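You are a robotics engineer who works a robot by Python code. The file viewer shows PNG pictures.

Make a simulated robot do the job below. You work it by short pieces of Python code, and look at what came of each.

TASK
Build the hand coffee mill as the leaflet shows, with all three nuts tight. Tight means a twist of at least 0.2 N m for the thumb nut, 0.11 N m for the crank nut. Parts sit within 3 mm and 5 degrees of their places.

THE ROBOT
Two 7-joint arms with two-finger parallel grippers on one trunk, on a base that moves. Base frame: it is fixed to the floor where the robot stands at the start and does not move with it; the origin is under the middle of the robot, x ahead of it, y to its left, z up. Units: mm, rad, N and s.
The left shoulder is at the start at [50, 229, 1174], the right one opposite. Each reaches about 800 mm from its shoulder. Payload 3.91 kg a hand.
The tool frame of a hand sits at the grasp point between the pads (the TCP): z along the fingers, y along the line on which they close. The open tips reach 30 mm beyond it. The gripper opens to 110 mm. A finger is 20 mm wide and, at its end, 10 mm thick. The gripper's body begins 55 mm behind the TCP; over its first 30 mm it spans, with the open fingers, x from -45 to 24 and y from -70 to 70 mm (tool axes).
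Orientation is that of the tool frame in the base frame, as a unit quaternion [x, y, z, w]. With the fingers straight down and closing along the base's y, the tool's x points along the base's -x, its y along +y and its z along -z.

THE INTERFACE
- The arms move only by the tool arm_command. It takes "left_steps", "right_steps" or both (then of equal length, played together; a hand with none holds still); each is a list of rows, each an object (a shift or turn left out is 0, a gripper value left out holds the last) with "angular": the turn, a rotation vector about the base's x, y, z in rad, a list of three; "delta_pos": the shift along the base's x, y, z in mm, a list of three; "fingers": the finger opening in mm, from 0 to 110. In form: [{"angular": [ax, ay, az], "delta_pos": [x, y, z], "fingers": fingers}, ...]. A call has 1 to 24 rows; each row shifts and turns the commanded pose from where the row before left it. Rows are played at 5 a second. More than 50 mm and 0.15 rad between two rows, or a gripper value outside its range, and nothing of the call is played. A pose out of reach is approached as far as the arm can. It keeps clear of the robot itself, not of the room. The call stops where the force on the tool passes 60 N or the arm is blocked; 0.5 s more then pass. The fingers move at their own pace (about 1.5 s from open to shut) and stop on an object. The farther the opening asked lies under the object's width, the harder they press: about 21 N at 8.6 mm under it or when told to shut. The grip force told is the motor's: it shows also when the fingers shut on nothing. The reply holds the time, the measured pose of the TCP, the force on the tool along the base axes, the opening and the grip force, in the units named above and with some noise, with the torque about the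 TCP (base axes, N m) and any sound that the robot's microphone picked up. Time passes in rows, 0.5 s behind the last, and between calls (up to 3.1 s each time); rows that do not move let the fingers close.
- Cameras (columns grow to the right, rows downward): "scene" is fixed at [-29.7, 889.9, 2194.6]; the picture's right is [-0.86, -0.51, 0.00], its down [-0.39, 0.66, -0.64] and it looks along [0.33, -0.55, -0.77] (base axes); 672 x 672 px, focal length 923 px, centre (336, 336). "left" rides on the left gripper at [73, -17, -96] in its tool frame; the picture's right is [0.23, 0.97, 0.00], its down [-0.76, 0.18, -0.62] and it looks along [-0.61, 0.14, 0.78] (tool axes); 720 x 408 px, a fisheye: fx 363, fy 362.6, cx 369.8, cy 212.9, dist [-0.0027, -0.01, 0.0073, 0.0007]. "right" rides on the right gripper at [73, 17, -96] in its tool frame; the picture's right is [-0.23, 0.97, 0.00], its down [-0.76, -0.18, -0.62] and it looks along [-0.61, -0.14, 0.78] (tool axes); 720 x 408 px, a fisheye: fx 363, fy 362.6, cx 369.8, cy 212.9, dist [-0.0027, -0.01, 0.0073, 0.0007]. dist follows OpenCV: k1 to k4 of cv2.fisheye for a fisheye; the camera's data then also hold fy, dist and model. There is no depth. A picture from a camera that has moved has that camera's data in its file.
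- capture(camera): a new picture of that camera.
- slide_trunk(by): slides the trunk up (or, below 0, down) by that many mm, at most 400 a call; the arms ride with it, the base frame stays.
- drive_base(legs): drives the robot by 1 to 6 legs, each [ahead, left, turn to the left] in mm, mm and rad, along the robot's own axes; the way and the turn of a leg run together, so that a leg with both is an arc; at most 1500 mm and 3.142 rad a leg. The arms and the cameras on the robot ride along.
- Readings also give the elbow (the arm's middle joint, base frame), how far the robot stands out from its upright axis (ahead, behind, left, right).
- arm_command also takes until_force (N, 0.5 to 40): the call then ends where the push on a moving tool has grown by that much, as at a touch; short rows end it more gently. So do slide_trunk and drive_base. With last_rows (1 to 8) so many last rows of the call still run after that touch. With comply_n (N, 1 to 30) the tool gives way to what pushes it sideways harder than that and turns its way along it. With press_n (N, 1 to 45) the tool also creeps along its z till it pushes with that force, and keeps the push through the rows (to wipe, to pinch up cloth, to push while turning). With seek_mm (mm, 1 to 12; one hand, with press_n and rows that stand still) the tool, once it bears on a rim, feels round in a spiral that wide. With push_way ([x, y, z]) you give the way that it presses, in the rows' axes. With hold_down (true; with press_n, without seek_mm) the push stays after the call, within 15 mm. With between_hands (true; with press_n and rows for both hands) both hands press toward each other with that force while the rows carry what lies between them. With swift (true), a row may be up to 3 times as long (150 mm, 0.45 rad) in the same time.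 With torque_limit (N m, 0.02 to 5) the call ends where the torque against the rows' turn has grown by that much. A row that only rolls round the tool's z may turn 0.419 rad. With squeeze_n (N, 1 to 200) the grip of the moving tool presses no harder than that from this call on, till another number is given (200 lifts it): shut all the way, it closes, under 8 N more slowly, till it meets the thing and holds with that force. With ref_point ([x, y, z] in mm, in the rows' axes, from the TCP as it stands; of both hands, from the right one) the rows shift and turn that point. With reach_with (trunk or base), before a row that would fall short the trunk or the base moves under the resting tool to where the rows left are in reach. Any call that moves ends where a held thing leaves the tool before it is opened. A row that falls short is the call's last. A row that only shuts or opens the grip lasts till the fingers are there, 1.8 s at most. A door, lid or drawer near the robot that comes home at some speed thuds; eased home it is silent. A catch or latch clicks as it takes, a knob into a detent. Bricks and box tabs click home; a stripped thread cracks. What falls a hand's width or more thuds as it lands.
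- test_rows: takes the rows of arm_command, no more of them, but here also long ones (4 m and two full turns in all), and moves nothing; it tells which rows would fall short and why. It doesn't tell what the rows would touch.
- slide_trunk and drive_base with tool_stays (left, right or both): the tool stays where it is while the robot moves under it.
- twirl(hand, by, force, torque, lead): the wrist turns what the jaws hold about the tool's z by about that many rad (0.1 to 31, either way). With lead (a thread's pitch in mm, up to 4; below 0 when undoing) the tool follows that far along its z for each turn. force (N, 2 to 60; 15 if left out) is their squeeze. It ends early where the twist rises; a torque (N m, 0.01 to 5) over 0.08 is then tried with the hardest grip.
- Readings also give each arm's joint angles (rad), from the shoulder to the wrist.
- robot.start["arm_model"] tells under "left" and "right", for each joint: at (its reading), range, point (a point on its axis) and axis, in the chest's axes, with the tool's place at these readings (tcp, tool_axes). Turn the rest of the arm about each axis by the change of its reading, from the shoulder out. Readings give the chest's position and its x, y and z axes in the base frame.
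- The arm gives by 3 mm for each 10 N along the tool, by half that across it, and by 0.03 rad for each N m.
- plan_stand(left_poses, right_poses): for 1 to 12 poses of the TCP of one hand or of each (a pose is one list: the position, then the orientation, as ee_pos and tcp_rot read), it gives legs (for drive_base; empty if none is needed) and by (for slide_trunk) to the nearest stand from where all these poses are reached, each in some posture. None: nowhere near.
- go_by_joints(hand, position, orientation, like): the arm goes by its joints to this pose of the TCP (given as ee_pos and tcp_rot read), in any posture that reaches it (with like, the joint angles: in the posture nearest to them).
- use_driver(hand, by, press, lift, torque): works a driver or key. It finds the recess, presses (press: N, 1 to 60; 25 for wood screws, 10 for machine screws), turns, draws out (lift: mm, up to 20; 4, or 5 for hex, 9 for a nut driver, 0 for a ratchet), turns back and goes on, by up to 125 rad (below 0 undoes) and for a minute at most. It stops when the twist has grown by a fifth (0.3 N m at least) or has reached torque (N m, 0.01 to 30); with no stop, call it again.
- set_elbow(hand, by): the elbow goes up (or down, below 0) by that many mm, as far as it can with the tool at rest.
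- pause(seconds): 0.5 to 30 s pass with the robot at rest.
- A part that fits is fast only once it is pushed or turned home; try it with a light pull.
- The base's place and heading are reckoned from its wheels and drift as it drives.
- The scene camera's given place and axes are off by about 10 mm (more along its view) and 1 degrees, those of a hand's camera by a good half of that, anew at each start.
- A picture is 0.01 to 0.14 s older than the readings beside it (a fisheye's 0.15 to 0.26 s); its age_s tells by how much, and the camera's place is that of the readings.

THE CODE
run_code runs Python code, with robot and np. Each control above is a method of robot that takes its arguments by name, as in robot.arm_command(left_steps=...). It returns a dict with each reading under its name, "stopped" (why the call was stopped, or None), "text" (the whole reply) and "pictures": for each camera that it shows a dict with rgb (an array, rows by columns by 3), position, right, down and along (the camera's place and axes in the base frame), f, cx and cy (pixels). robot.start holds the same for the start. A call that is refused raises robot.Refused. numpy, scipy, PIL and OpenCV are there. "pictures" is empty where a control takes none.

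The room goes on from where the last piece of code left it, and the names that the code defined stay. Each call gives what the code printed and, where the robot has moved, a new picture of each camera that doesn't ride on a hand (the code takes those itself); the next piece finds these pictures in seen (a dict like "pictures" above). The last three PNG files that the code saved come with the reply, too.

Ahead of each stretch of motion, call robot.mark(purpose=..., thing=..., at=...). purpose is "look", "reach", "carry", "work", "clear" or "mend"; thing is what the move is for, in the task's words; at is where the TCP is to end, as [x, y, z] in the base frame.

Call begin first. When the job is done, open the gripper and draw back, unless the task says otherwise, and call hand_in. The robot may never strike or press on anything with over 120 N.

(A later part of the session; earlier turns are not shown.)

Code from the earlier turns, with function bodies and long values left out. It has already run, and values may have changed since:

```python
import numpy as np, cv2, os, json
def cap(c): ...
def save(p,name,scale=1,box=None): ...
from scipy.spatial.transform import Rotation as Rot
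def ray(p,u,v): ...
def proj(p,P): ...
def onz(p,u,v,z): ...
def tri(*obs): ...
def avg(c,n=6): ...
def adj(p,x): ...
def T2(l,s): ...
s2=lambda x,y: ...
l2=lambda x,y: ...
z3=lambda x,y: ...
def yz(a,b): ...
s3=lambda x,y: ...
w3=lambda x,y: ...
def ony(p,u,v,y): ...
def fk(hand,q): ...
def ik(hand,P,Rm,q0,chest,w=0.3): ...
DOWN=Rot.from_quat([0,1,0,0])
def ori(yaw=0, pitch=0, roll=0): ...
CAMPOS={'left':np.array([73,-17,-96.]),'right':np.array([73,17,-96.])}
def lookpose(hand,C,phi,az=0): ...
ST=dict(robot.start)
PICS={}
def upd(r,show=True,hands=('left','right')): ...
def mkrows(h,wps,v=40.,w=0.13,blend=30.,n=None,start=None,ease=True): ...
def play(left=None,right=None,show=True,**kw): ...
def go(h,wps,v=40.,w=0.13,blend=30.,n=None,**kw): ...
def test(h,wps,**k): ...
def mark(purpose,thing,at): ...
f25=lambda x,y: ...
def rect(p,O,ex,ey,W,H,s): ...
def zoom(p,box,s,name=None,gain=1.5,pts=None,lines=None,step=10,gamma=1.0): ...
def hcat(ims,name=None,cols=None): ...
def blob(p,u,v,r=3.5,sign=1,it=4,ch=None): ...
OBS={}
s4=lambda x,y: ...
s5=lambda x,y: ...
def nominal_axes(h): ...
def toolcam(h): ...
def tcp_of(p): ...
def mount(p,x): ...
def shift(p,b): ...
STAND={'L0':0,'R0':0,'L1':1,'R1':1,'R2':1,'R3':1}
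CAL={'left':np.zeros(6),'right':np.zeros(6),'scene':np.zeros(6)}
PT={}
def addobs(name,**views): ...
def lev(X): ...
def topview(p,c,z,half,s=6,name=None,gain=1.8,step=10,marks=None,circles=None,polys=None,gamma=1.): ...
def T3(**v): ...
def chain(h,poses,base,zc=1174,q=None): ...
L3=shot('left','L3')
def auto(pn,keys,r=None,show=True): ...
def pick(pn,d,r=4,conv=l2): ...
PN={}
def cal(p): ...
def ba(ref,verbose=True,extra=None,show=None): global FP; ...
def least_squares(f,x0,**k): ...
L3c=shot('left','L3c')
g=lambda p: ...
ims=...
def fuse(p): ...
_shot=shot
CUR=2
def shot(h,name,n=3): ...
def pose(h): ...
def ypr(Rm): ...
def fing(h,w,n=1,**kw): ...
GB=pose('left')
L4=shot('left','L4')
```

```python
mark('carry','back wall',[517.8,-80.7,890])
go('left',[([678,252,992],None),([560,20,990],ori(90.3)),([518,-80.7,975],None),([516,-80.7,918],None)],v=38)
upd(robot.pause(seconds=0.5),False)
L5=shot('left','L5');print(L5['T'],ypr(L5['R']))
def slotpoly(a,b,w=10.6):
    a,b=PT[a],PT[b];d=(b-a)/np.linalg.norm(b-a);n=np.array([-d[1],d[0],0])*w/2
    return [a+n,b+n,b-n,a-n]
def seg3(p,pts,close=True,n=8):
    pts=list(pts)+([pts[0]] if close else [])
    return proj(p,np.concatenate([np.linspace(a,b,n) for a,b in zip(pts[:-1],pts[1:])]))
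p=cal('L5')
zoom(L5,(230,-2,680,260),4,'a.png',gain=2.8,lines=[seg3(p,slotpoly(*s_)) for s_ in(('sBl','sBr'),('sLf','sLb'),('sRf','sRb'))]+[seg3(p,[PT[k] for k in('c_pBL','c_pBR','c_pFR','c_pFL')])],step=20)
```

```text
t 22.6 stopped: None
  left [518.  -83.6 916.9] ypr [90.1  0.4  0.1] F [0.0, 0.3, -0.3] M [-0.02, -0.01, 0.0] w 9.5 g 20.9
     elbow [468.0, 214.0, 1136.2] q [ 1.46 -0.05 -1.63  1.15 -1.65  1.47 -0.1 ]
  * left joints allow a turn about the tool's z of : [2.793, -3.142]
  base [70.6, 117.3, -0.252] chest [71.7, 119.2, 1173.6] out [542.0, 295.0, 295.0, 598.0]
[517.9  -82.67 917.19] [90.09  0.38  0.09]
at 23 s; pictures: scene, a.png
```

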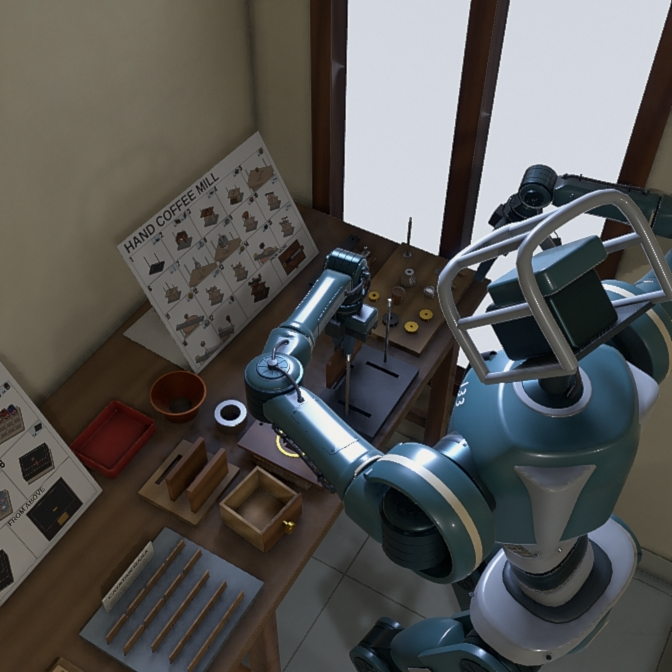

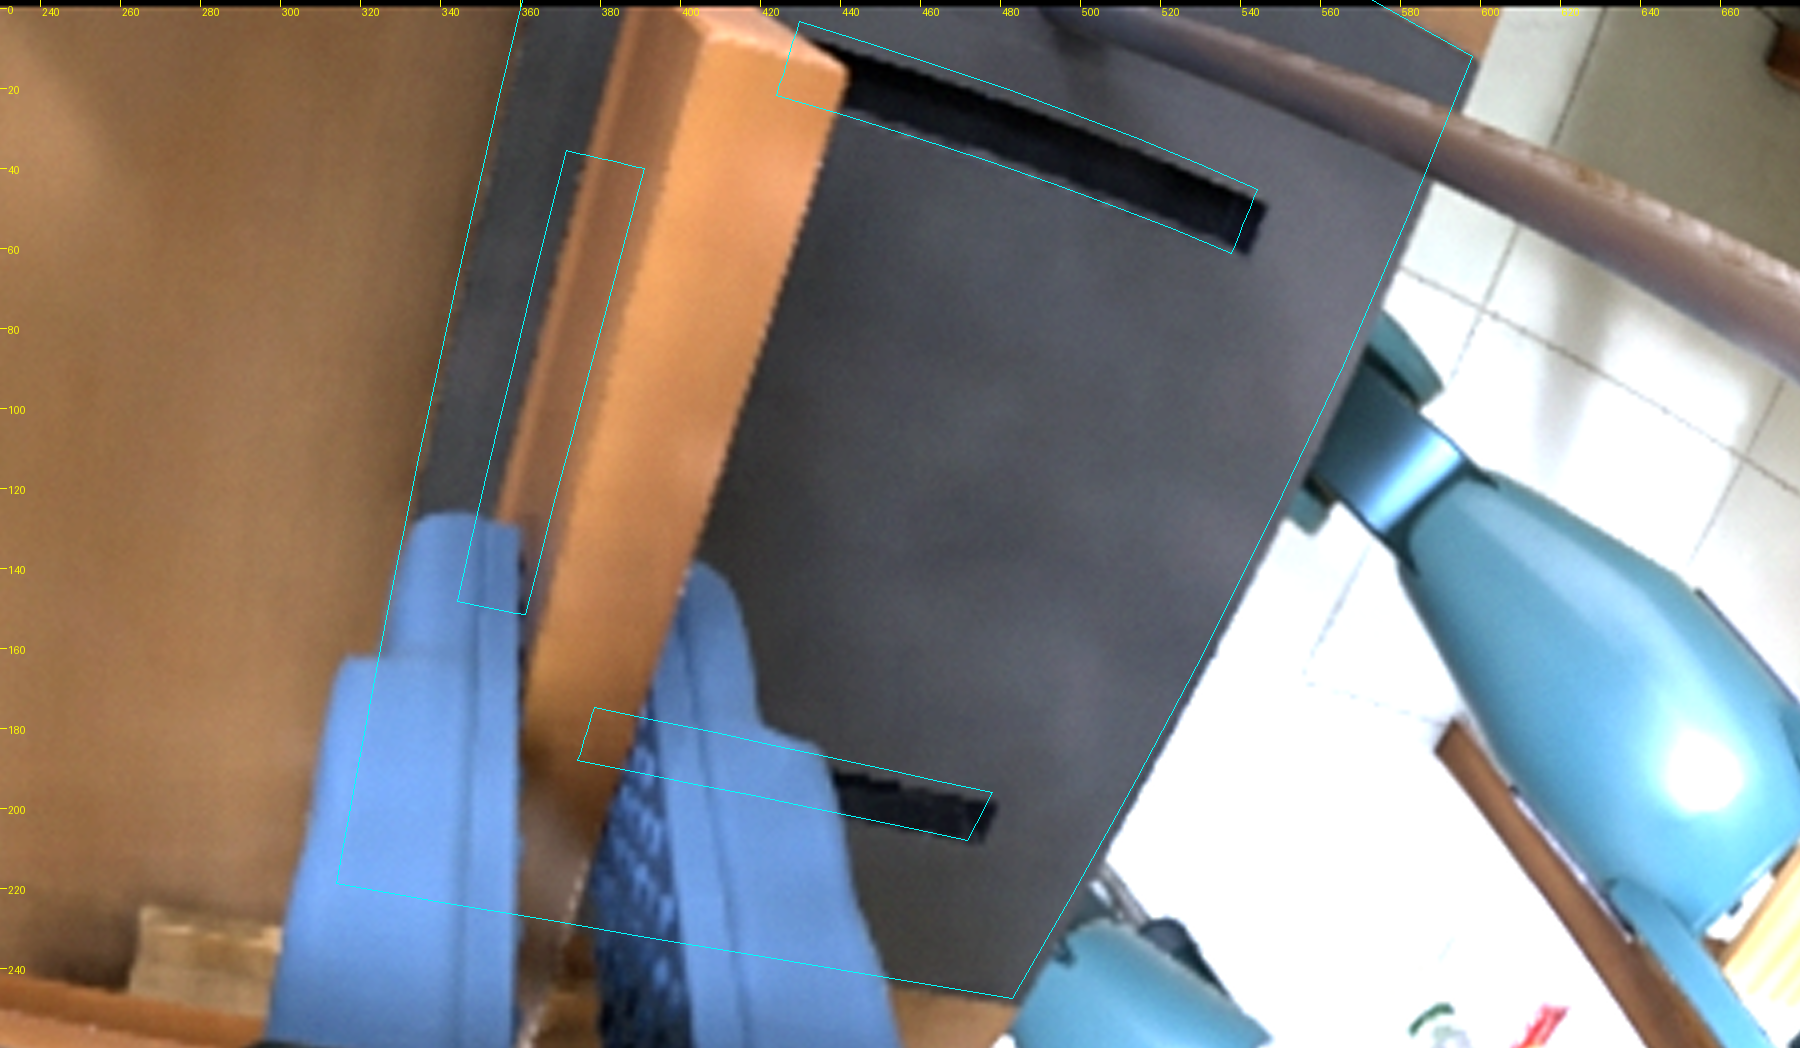

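```python
addobs('sRf',L5=(544.6,54.8));addobs('sLf',L5=(477,203.3));addobs('c_pFR',L5=(600,13));addobs('c_pFL',L5=(484.3,247.7))
def tcam(h):
    return mount(toolcam(h),CAL[h])
for uv in ((406,3.8),(442.5,15.3)): print('wall corner in tool',onz(tcam('left'),*uv,3.3))
p=cal(L5)
for k in('sRf','sLf','c_pFR','c_pFL'): print(k,onz(p,*OBS['L5'][k],817.7)-PT[k])
for uv in ((360,2),(347,60),(334.5,118)): print('back edge',onz(p,*uv,817.7))
ba(2,extra=lev,show=('sB','sL','sR','rod'),verbose=False);print(PN['L5'],CAL['left'])
```

```text
wall corner in tool [61.67 -5.09  3.3 ]
wall corner in tool [61.38  5.01  3.3 ]
sRf [-2.46  0.    0.08]
sLf [-1.87  0.56  0.02]
c_pFR [-1.44 -0.09  0.07]
c_pFL [-0.94 -0.14  0.07]
back edge [ 533.33 -132.77  817.7 ]
back edge [532.81 -99.82 817.7 ]
back edge [532.54 -64.03 817.7 ]
rodL [465.9  -5.7 992.3] [0.6 0.6 0.9]
rodR [ 467.  -156.   992.3] [0.6 0.5 0.9]
sBl [516.7 -45.4 818.2] [0.5 0.5 0.9]
sBr [ 517.  -116.2  818.3] [0.6 0.5 0.9]
sLb [497.  -26.1 818.2] [0.6 0.5 0.9]
sLf [426.2 -25.6 818.3] [0.5 0.5 0.9]
sRb [ 497.6 -136.1  818.3] [0.6 0.5 0.9]
sRf [ 426.7 -136.1  818.4] [0.5 0.5 0.9]
[ 0.   -0.   -0.   -0.51 -0.21  0.19] [-0.01  0.02  0.   -1.64  1.92  3.29]
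at 23 s; pictures: none, as the robot has not moved
```

```python
def oriz(yaw,pitch=0,roll=0): return Rot.from_euler('ZYX',[yaw,pitch,roll],degrees=True)*DOWN
Rw=oriz(90.3,-0.2,0.05)
r=go('left',[([516.5,-79.5,904],Rw),([516.5,-79.5,887],Rw)],v=5,until_force=4,blend=3)
print(pose('left')[0])
```

```text
t 25.1 stopped: stopped in row 7 (left hand): the force on the tool changed by as much as was asked; the commanded pose now lies on the row's line, as far along as the tool got
  left [514.7 -78.9 899.3] ypr [90.6 -0.2 -0.1] F [-0.4, 0.2, -1.5] M [-0.01, 0.0, -0.02] w 9.5 g 20.8
     elbow [463.9, 214.0, 1128.1] q [ 1.43 -0.05 -1.66  1.15 -1.67  1.45 -0.09]
  * left joints allow a turn about the tool's z of : [2.793, -3.142]
  * stopped in row 7 (left hand) : the force on the tool changed by as much as was asked; the commanded pose now lies on the row's line, as far along as the tool got
  base [70.6, 117.3, -0.252] chest [71.8, 119.3, 1173.5] out [539.0, 295.0, 295.0, 598.0]
[515.05 -78.83 899.43]
at 25 s; pictures: scene
```

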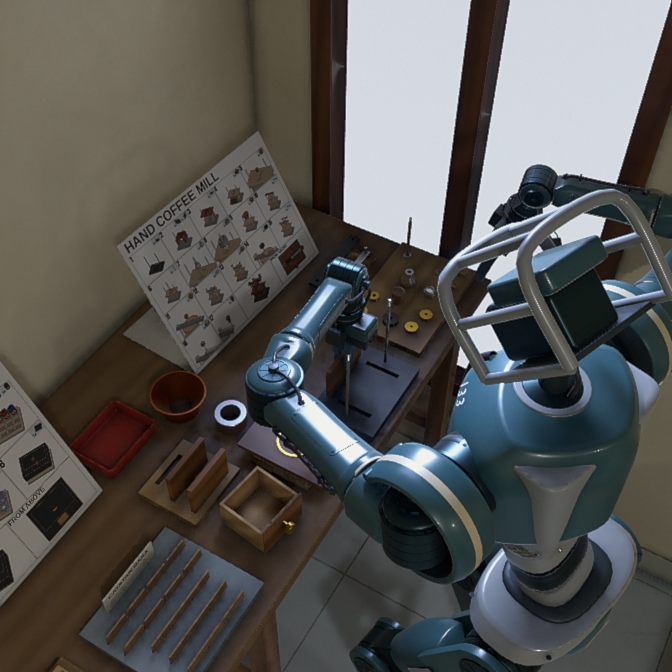

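```python
L6=shot('left','L6');p=cal(L6);print(L6['T'])
zoom(L6,(300,-2,640,260),5,'a.png',gain=2.8,lines=[seg3(p,slotpoly(*s_,w=9)) for s_ in(('sBl','sBr'),('sLf','sLb'),('sRf','sRb'))]+[seg3(p,[PT[k] for k in('c_pBL','c_pBR','c_pFR','c_pFL')])],step=20)
S2=shot('scene','S2',5);zoom(S2,(300,330,420,440),8,'b.png',gain=2.5)
```

```text
[515.05 -78.83 899.43]
at 25 s; pictures: a.png, b.png
```

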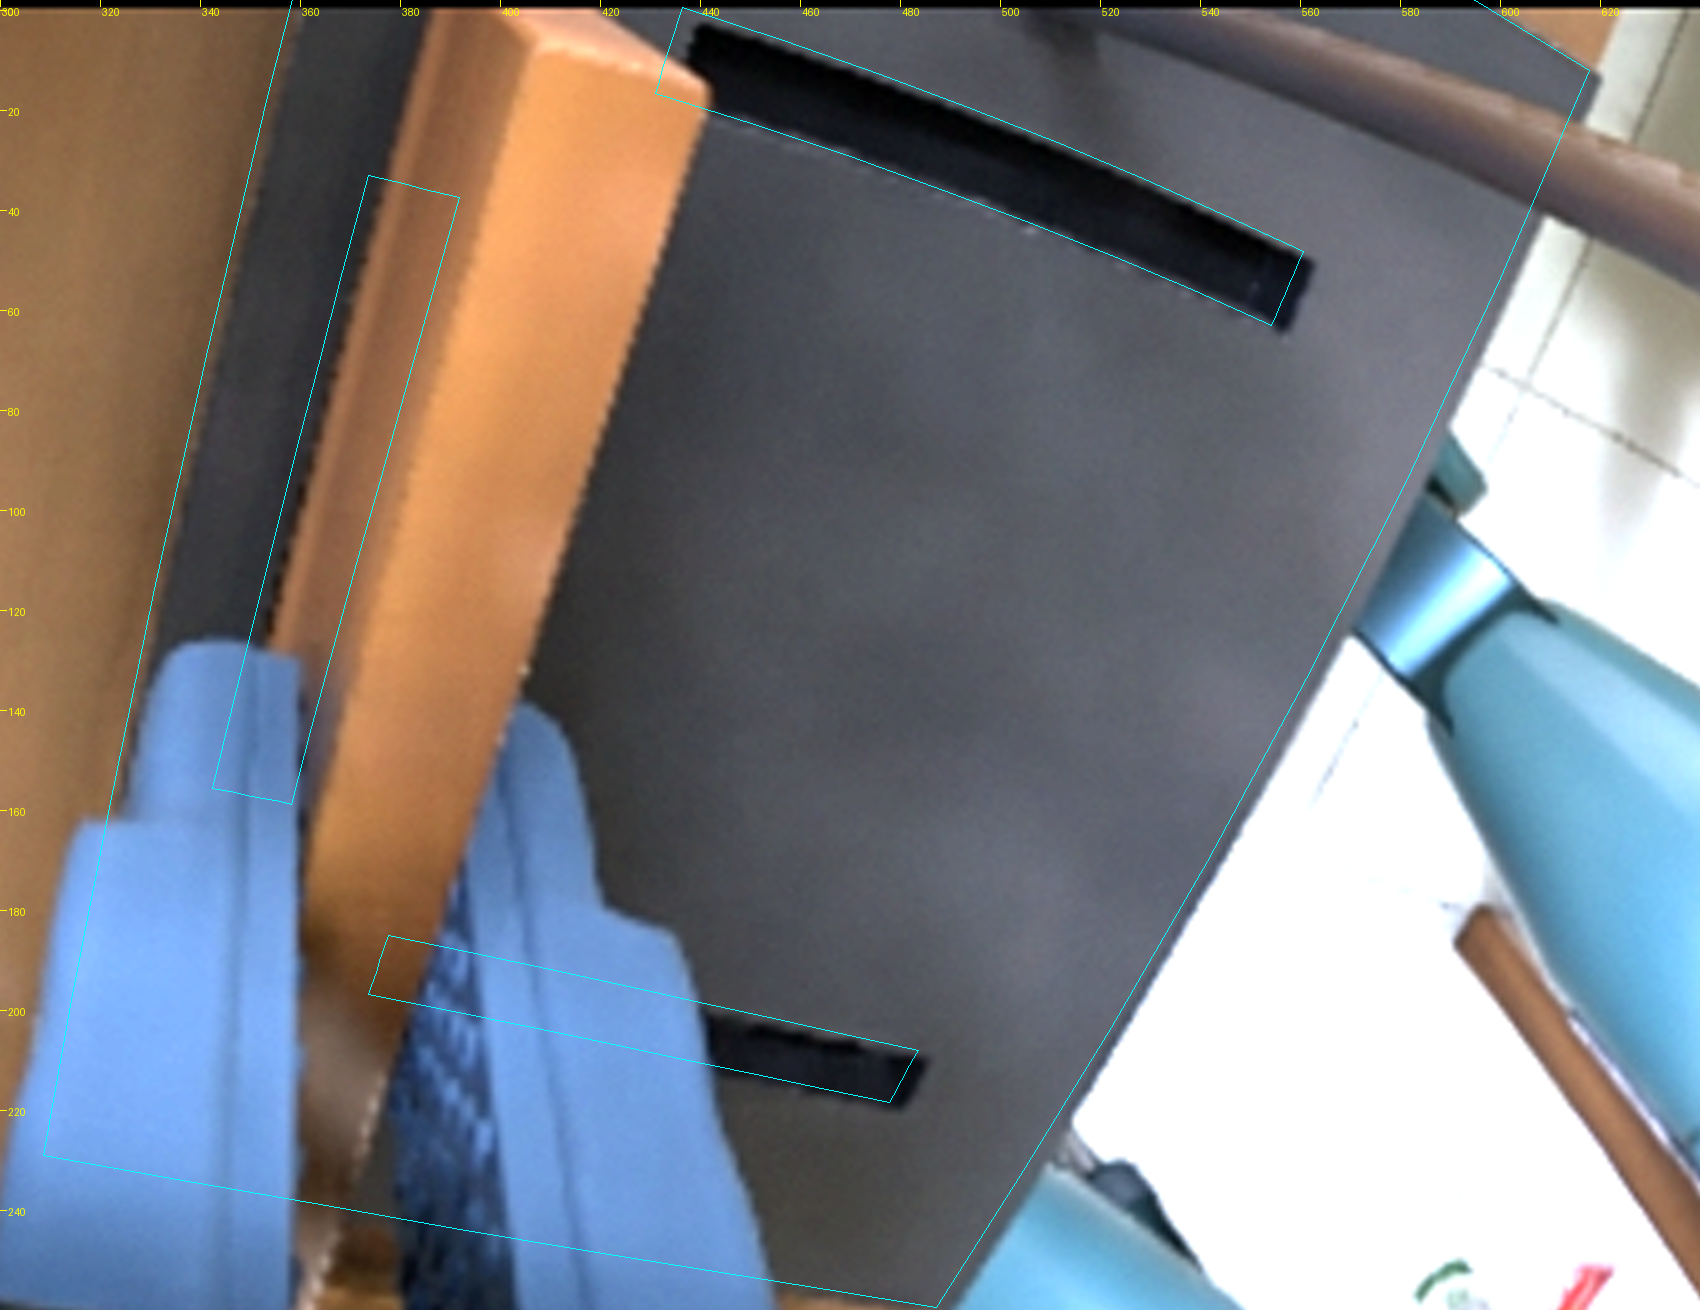

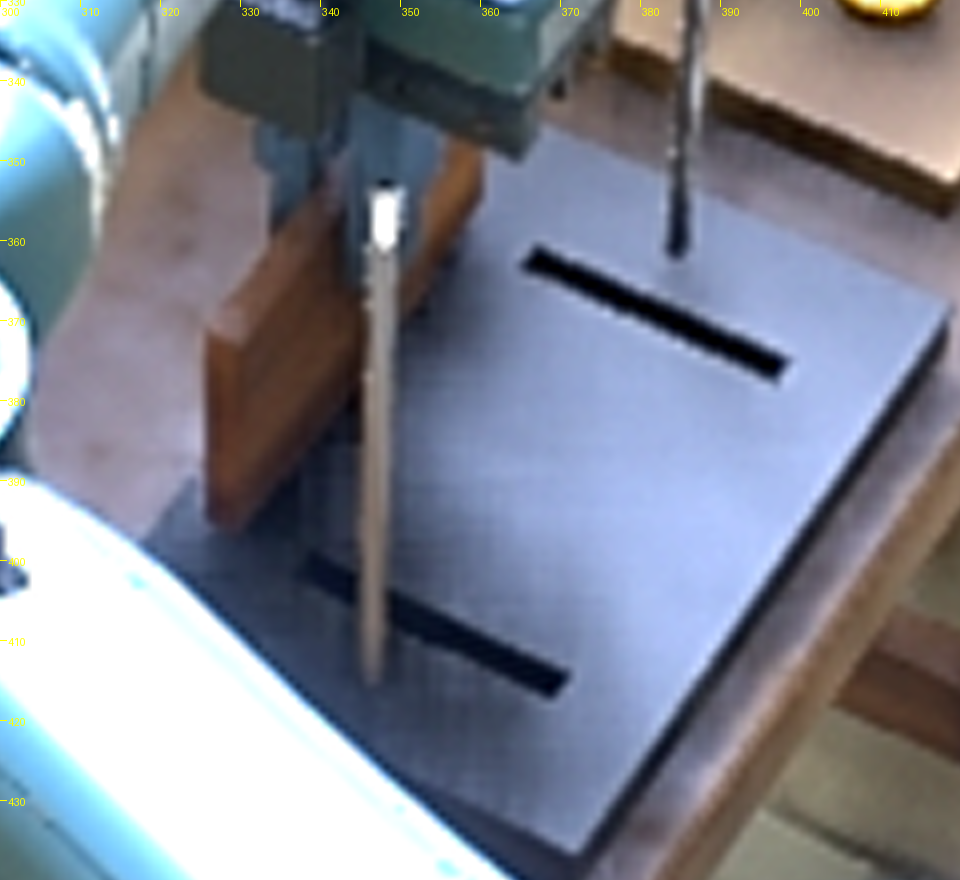

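```python
mark('work','back wall',[516,-79.3,890.5])
r=play(left=[{'delta_pos':[0,0,0]}]*3,press_n=12,seek_mm=3)
print(r['text'].split('\n')[0]);print(pose('left')[0])
```

```text
t 42.5 stopped: None
  left [516.3 -79.5 891.7] ypr [89.8 -0.4  0.2] F [-2.1, 8.9, 7.2] M [0.04, 0.11, 0.1] w 9.5 g 21.4
     elbow [464.6, 211.9, 1127.3] q [ 1.42 -0.07 -1.66  1.12 -1.67  1.44 -0.12]
  * left_mean force : [0.21, 0.69, 7.24]
  * right_mean force : [-0.05, -0.03, 0.02]
  * left joints allow a turn about the tool's z of : [2.793, -3.142]
  * the left tool went since the first touch : [1.1, -1.1, -0.4]
  base [70.6, 117.4, -0.252] chest [71.3, 119.4, 1172.9] out [541.0, 295.0, 295.0, 597.0]
t: 42.5
[515.9  -79.74 891.61]
at 43 s; pictures: scene
```

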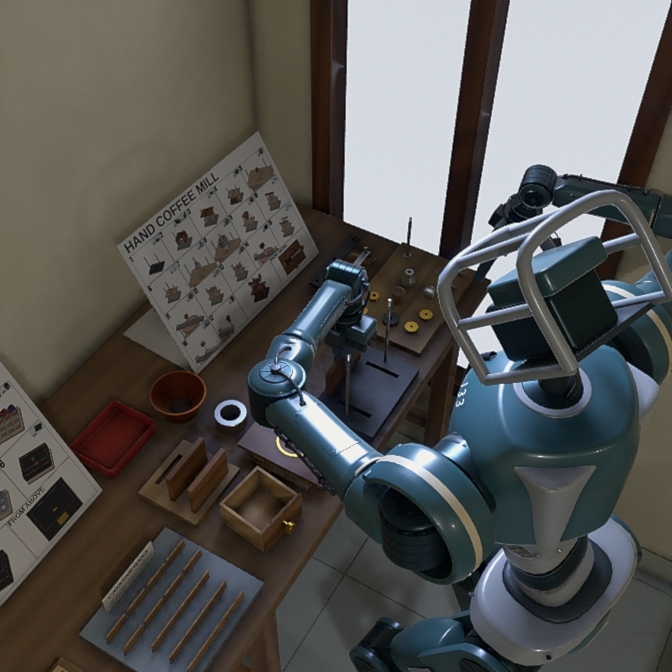

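```python
mark('clear','back wall',[516,-79,975])
fing('left',30,show=False)
mark('reach','side wall',[635,227,884])
go('left',[([516,-79,965],None,30),([570,60,985],ori(90.6,15)),([635,222,975],ori(90.6,30)),([635,224,935],None)],v=38)
upd(robot.pause(seconds=0.5),False)
L7=shot('left','L7');p=cal(L7);print(L7['T'],ypr(L7['R']))
wl=lambda i:[PT['c_w%d%s'%(i,k)] for k in('nr','nl','fl','fr')]
zoom(L7,(280,20,620,290),4,'a.png',gain=2.5,lines=[seg3(p,wl(1)),seg3(p,wl(2))],step=20)
S3=shot('scene','S3',5);zoom(S3,(300,330,420,445),8,'b.png',gain=2.2)
```

```text
t 47.0 stopped: None
  left [631.6 222.5 927.2] ypr [ 90.3 -29.3  -0.4] F [-0.4, -0.1, 0.3] M [0.01, -0.03, -0.03] w 30.4 g 0.0
     elbow [485.4, 376.3, 1183.8] q [ 1.61  0.48 -1.91  1.36 -1.69  1.73 -0.44]
  * left joints allow a turn about the tool's z of : [2.443, -3.491]
  base [70.6, 117.3, -0.252] chest [71.4, 119.0, 1175.6] out [589.0, 295.0, 429.0, 598.0]
[631.38 222.35 927.64] [ 90.18 -29.34  -0.34]
at 47 s; pictures: scene, a.png, b.png
```

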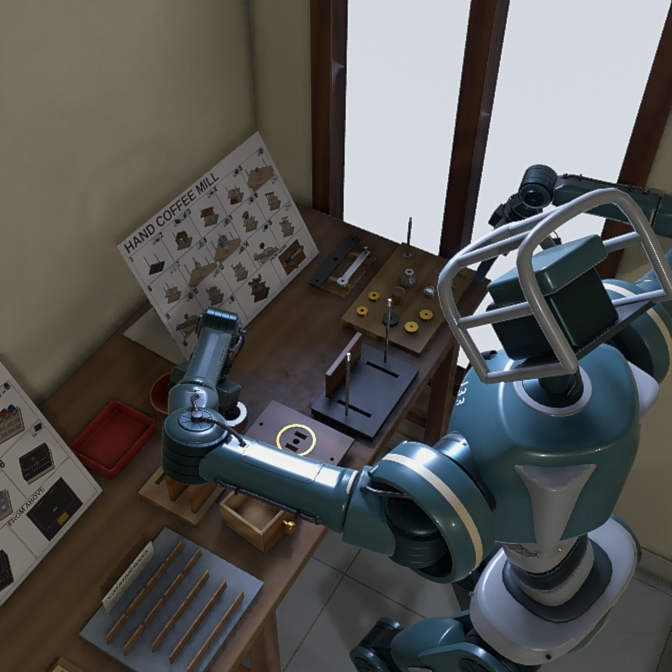

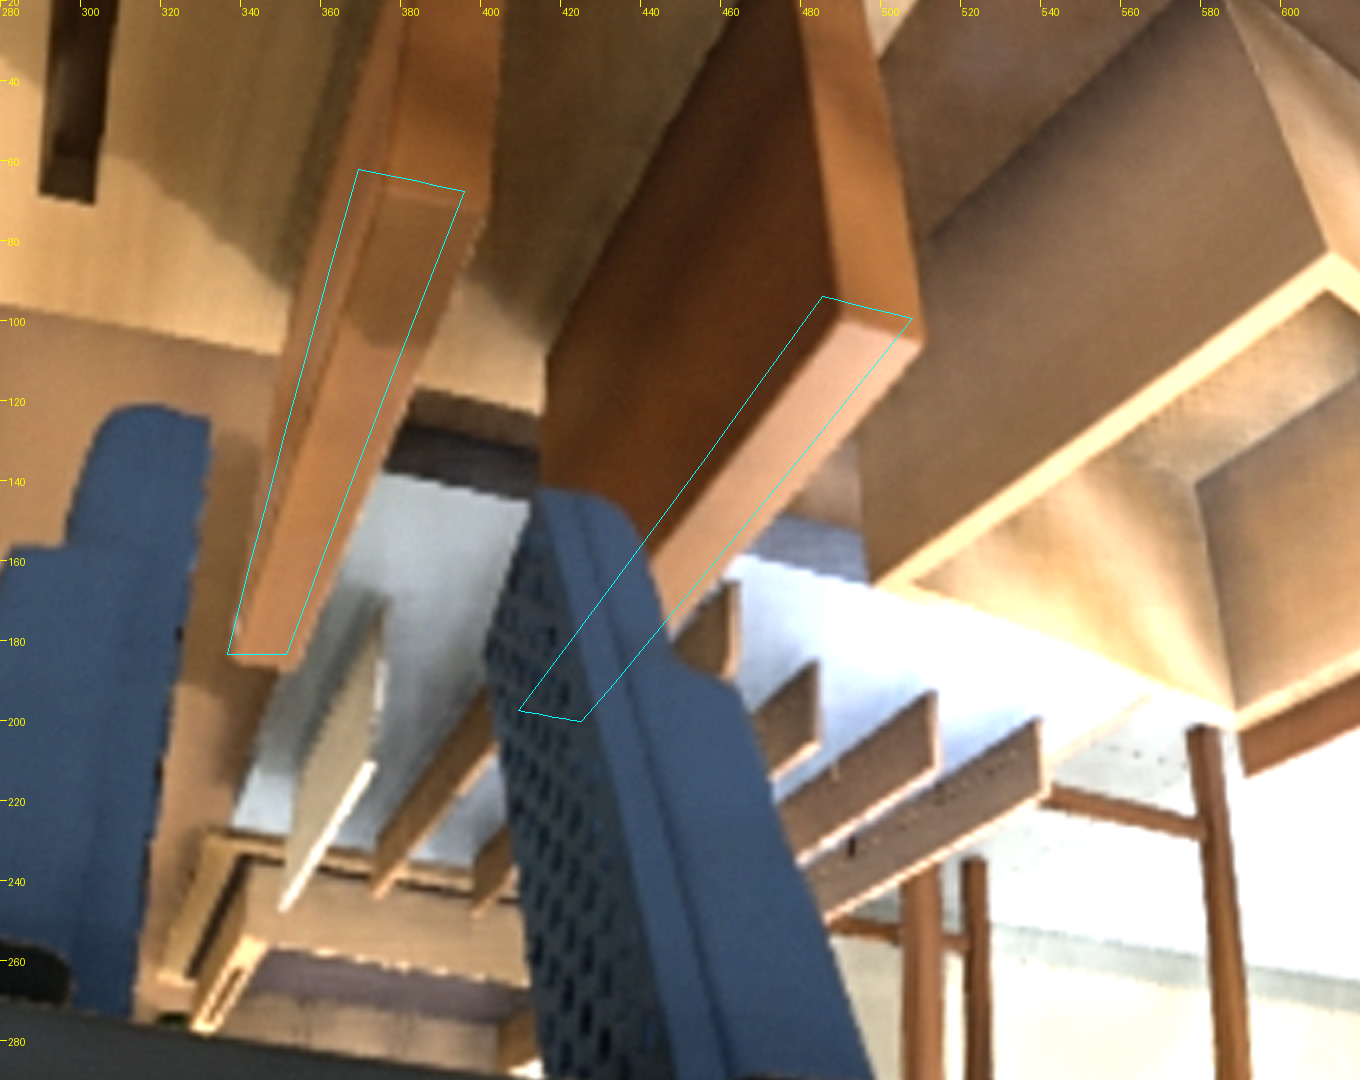

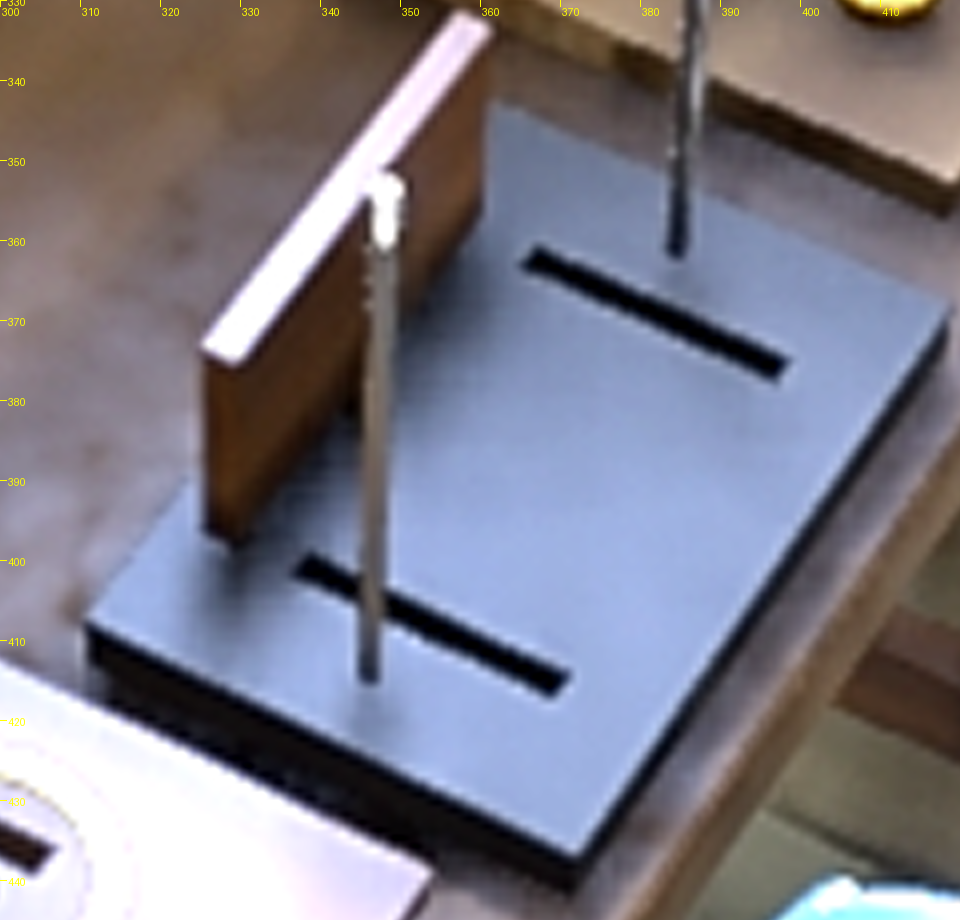

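```python
addobs('c_w2fr',L7=(375.7,66.8));addobs('c_w2nr',L7=(402,71.5));addobs('c_w2fl',L7=(338.5,185));addobs('c_w2nl',L7=(353.3,187.5))
addobs('c_w1fr',L7=(490.3,99));addobs('c_w1nr',L7=(511,105.5));addobs('c_dBL',L7=(497.3,166));addobs('c_dBR',L7=(612.5,82.7))
addobs('sRf',L6=(560,57.7));addobs('sLf',L6=(483.3,214.5));addobs('c_pFR',L6=(620.3,13.7))
for k in('c_w1nr','c_w2nr','c_w3nr'): OBS['L0'].pop(k,None)
ba(2,extra=lev,show=('c_w1','c_w2','sL','sR','rod','lid'))
```

```text
L0 rms 0.26 noise [ 0.01 -0.09 -0.02] [-0.6  0.1 -0.3] {}
R0 rms 0.22 noise [ 0.05  0.08 -0.03] [ 0.6 -0.3  0.1] {}
R1 rms 0.30 noise [ 0.    0.06 -0.05] [ 0.2 -0.  -0.4] {'c_w3nl': [0.2, 1.5]}
L1 rms 0.37 noise [-0.02 -0.01 -0.01] [0.2 0.1 0.1] {}
S1 rms 0.21 noise [0. 0. 0.] [0. 0. 0.] {}
S0 rms 0.33 noise [0. 0. 0.] [0. 0. 0.] {}
R3 rms 0.16 noise [0.02 0.02 0.02] [ 0.1 -0.3 -0.1] {}
R2 rms 0.07 noise [-0.  0.  0.] [ 0.1 -0.   0. ] {}
R4 rms 0.16 noise [-0.04 -0.1   0.05] [-0.6  0.4  0.2] {}
L2 rms 0.35 noise [-0.01  0.14 -0.01] [0.8 0.2 0.1] {'c_w2nl': [0.7, 1.2]}
R5 rms 0.10 noise [ 0.01 -0.11  0.03] [-0.9 -0.1  0. ] {}
L3 rms 0.40 noise [0.01 0.05 0.08] [ 1.6  0.1 -0.3] {}
R6 rms 0.17 noise [-0.02  0.04  0.01] [ 0.5 -0.  -0.2] {}
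L5 rms 0.24 noise [-0.02  0.01 -0.01] [0.  0.1 0.3] {}
L7 rms 0.47 noise [ 0.01 -0.   -0.01] [-0.8 -0.5 -0.3] {'c_dBL': [-0.2, 1.1]}
L6 rms 0.12 noise [ 0.02 -0.05 -0.01] [-0.7 -0.3 -0. ] {}
fing left [[0.8, -0.2], [-0.3, -0.5], [-0.3, -0.2], [0.2, -0.8], [-0.6, 0.4], [-0.2, 0.4], [0.1, 1.0]]
fing right [[-0.3, -0.7], [0.6, 1.2], [0.2, 0.3], [-0.6, -0.4]]
left [-0.57  0.89  0.18] [-1.72  2.35  2.61] sd [0.1  0.08 0.06] [0.23 0.49 0.62]
right [-0.58  0.16 -0.03] [-1.28  6.32 12.85] sd [0.1  0.08 0.06] [0.25 0.48 0.61]
scene [ 1.77  0.54 -0.26] [-4.65  5.91 -7.84] sd [0.1  0.12 0.09] [3.57 3.14 2.46]
FP [ 9.67 29.64  0.84] {0: [-0.8319, 1.9328, 0.0026], 1: [-0.0201, 2.0378, 0.0035], 1.5: [7.7866, 15.0738, 0.0292]}
c_w1bl [583.3 306.3 815.2] [0.8 0.9 1.5]
c_w1br [583.9 207.4 814.9] [0.7 0.7 1.4]
c_w1fl [592.3 306.1 884.1] [0.5 0.7 1. ]
c_w1fr [593.3 207.1 883.3] [0.4 0.5 0.8]
c_w1nl [582.2 306.4 883.8] [0.6 0.7 0.9]
c_w1nr [583.6 207.  882.9] [0.5 0.5 0.8]
c_w2fl [637.4 306.8 883.3] [0.5 0.9 0.9]
c_w2fr [638.4 207.3 882.7] [0.4 0.6 0.8]
c_w2nl [628.4 306.8 882.7] [0.5 0.8 0.9]
c_w2nr [628.7 207.2 882.3] [0.4 0.6 0.8]
lidC [509.1 101.2 832.7] [0.4 0.5 0.8]
lidF [584.1 101.1 832.8] [0.5 0.5 0.8]
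lidN [434.1 101.1 832.7] [0.5 0.5 0.8]
rodL [465.5  -5.9 993. ] [0.5 0.5 0.8]
rodR [ 466.5 -156.2  992.9] [0.5 0.5 0.8]
sLb [496.2 -26.2 819.2] [0.5 0.5 0.8]
sLf [425.4 -25.7 819.2] [0.4 0.5 0.8]
sRb [ 496.8 -136.1  819.2] [0.5 0.5 0.8]
sRf [ 425.9 -136.1  819.3] [0.4 0.4 0.8]
at 47 s; pictures: none, as the robot has not moved
```

```python
go('left',[([632.6,227,884],ori(90.4,30))],v=20,show=False)
fing('left',0)
G2=pose('left');print(G2[0],ypr(G2[1]))
L8=shot('left','L8')
mark('carry','side wall',[431,-136,890])
wps=[(G2[0]+[0,0,95],None),([480,130,985],ori(35,30)),([372,10,965],ori(0.3,30)),([368,-120,945],None),([400,-136,930],None),([427,-136,915],None)]
test('left',wps,v=42,w=0.14)
zoom(L8,(300,0,520,290),4,'a.png',gain=2.5,step=20)
```

```text
t 49.3 stopped: None
  left [634.1 227.3 888.6] ypr [ 90.6 -30.3  -0.1] F [-0.1, -0.6, 1.4] M [0.03, -0.01, 0.01] w 9.7 g 21.0
     elbow [486.1, 371.4, 1158.0] q [ 1.54  0.46 -1.93  1.3  -1.73  1.68 -0.44]
  * left_mean force : [0.26, 0.19, 0.65]
  * right_mean force : [-0.12, 0.02, 0.23]
  * left joints allow a turn about the tool's z of : [2.443, -3.491]
  base [70.6, 117.3, -0.252] chest [71.3, 119.1, 1175.6] out [592.0, 295.0, 422.0, 598.0]
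[633.99 227.29 888.5 ] [ 90.6  -30.27  -0.09]
every row is in reach
at 49 s; pictures: scene, a.png
```

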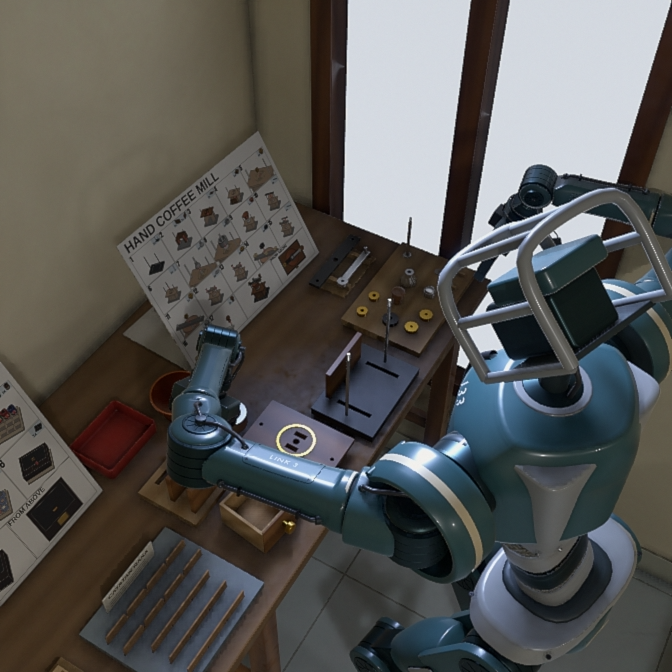

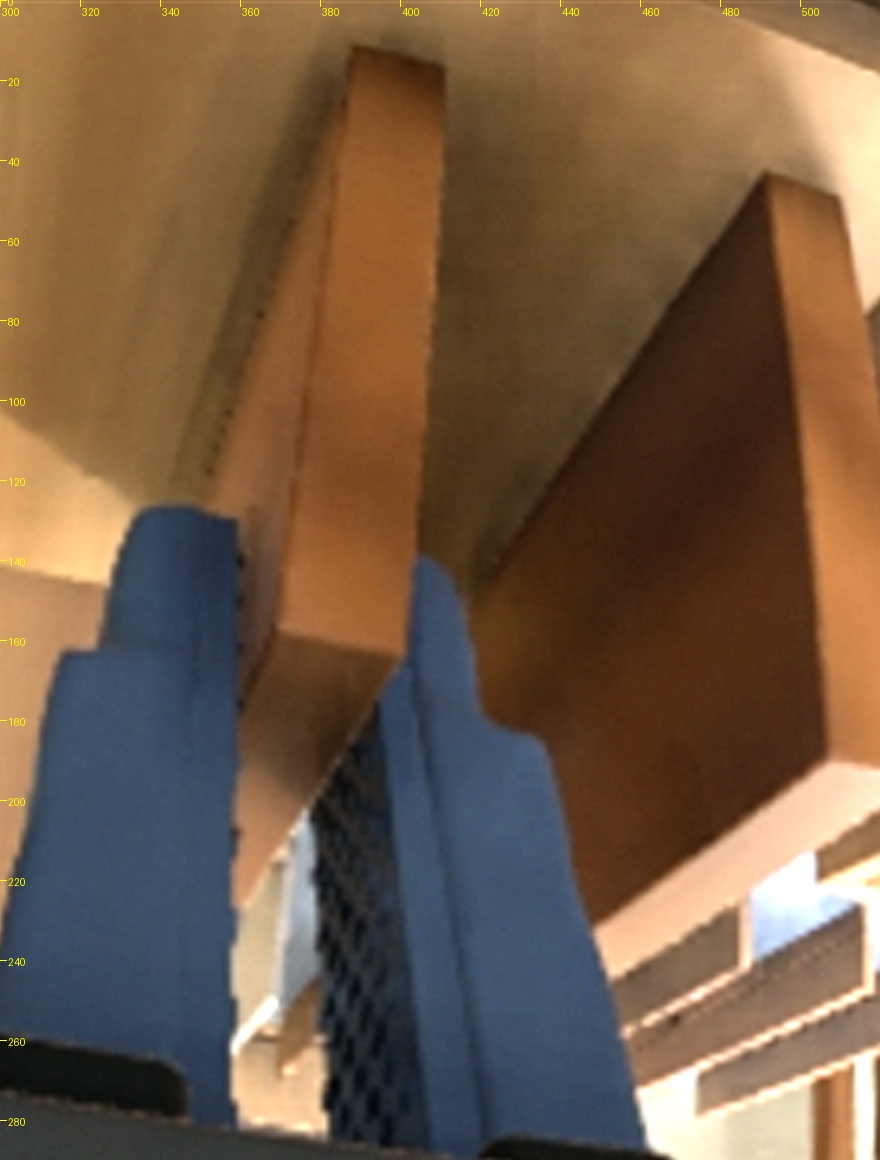

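```python
def onplane(p,u,v,n,d0):
    o,d=ray(p,u,v);n=np.array(n,float);return o+d*(d0-o@n)/(d@n)
p=cal(L8)
for uv,z in (((388,11),815),((411.3,16.5),815),((369.7,156),882.6),((402,163.7),882.6)): print(onz(p,*uv,z))
Z=[{'delta_pos':[0,0,0]}]
def go(h,wps,v=40.,w=0.13,blend=30.,n=None,settle=0,**kw):
    return play(**{h:mkrows(h,wps,v,w,blend,n)+Z*settle},**kw)
go('left',wps,v=42,w=0.14,settle=2)
L9=shot('left','L9');p=cal(L9);print(L9['T'],ypr(L9['R']))
slots=lambda p:[seg3(p,slotpoly(*s_,w=9)) for s_ in(('sLf','sLb'),('sRf','sRb'))]+[seg3(p,[PT[k] for k in('c_pBL','c_pBR','c_pFR','c_pFL')])]
zoom(L9,(270,-2,630,230),5,'a.png',gain=2.8,lines=slots(p),step=20)
```

```text
[638.77 208.56 815.  ]
[629.23 208.23 815.  ]
[638.35 210.25 882.6 ]
[628.33 210.75 882.6 ]
t 53.8 stopped: None
  left [ 426.6 -138.9  914.3] ypr [  0.1 -29.9   0.1] F [-0.3, -0.3, -0.8] M [0.03, 0.01, -0.02] w 9.6 g 20.7
     elbow [418.4, 130.5, 1176.3] q [ 1.61 -0.36 -1.91  1.36 -1.93  1.46 -1.07]
  * left_mean force : [0.49, -0.37, -1.15]
  * right_mean force : [0.05, 0.21, 0.02]
  * left joints allow a turn about the tool's z of : [1.92, -4.538]
  base [70.6, 117.3, -0.252] chest [71.4, 118.8, 1169.6] out [435.0, 295.0, 295.0, 598.0]
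[ 426.84 -138.77  914.43] [  0.09 -29.84   0.13]
at 54 s; pictures: scene, a.png
```

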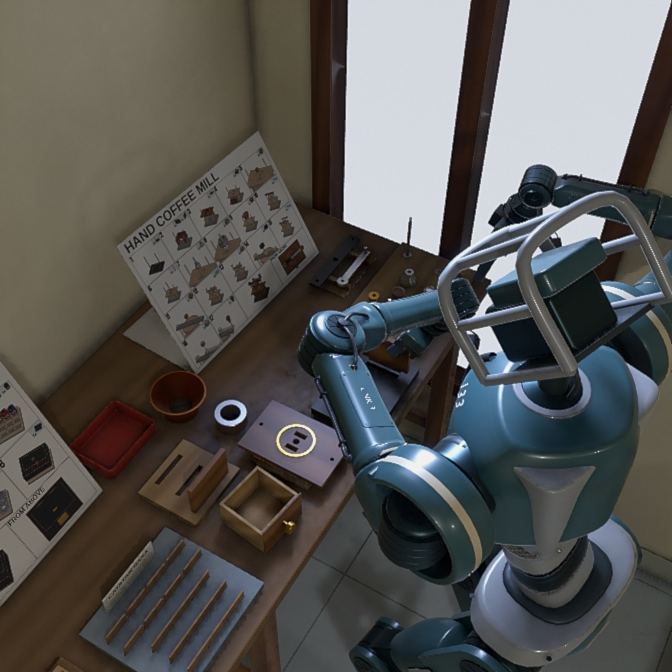

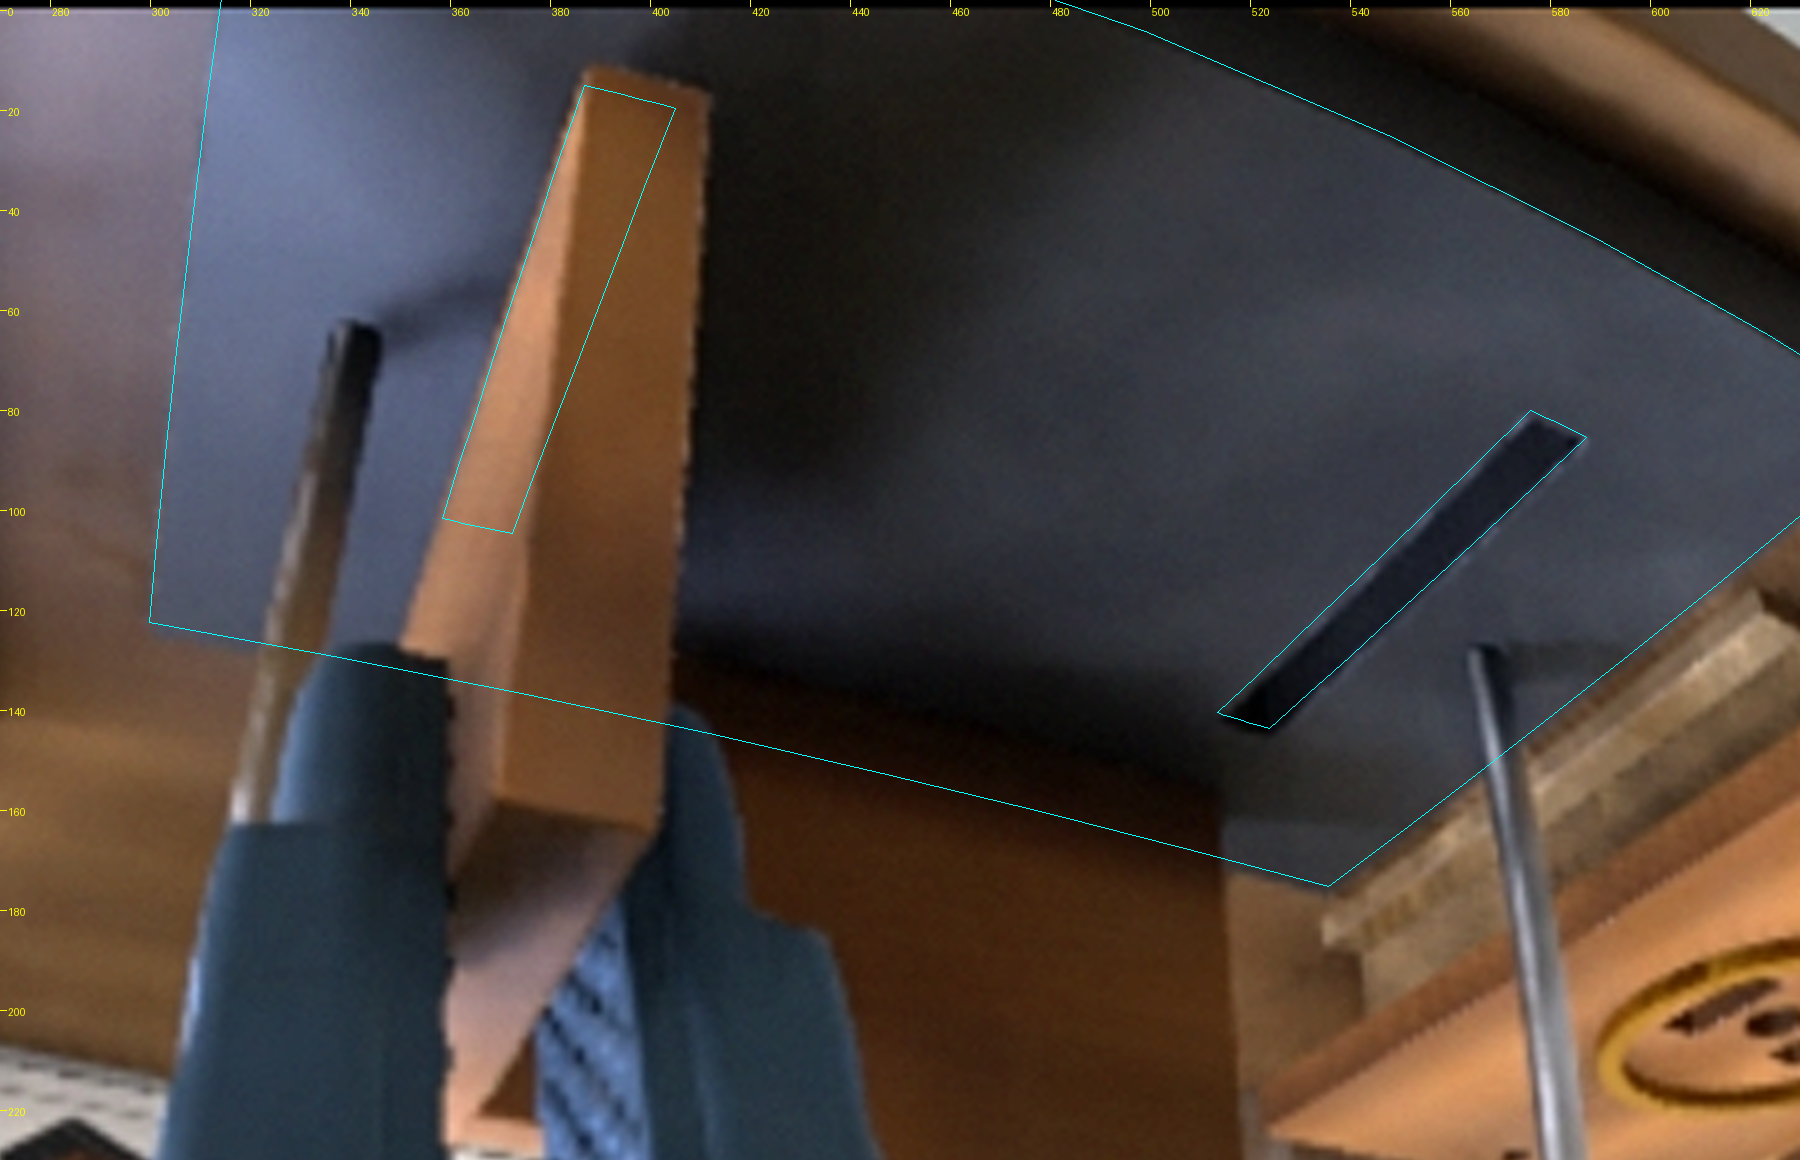

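```python
Rs=oriz(0.1,-30.2,0)
r=go('left',[([430.6,-136.1,908],Rs),([430.6,-136.1,891],Rs)],v=5,until_force=5,blend=2)
L10=shot('left','L10');p=cal(L10);print(L10['T'],ypr(L10['R']))
zoom(L10,(270,-2,630,230),4,'a.png',gain=2.8,lines=slots(p),step=20)
```

```text
t 55.8 stopped: stopped in row 6 (left hand): the force on the tool changed by as much as was asked; the commanded pose now lies on the row's line, as far along as the tool got
  left [ 431.2 -134.5  894.8] ypr [  0.3 -30.3  -0.3] F [-1.9, -1.2, -0.2] M [-0.07, 0.11, -0.02] w 9.6 g 21.0
     elbow [421.4, 130.9, 1164.5] q [ 1.58 -0.35 -1.95  1.36 -1.97  1.43 -1.05]
  * left joints allow a turn about the tool's z of : [1.92, -4.538]
  * stopped in row 6 (left hand) : the force on the tool changed by as much as was asked; the commanded pose now lies on the row's line, as far along as the tool got
  base [70.6, 117.3, -0.252] chest [71.3, 118.8, 1169.6] out [438.0, 295.0, 295.0, 598.0]
[ 431.28 -134.75  894.59] [  0.33 -30.25  -0.39]
at 56 s; pictures: scene, a.png
```

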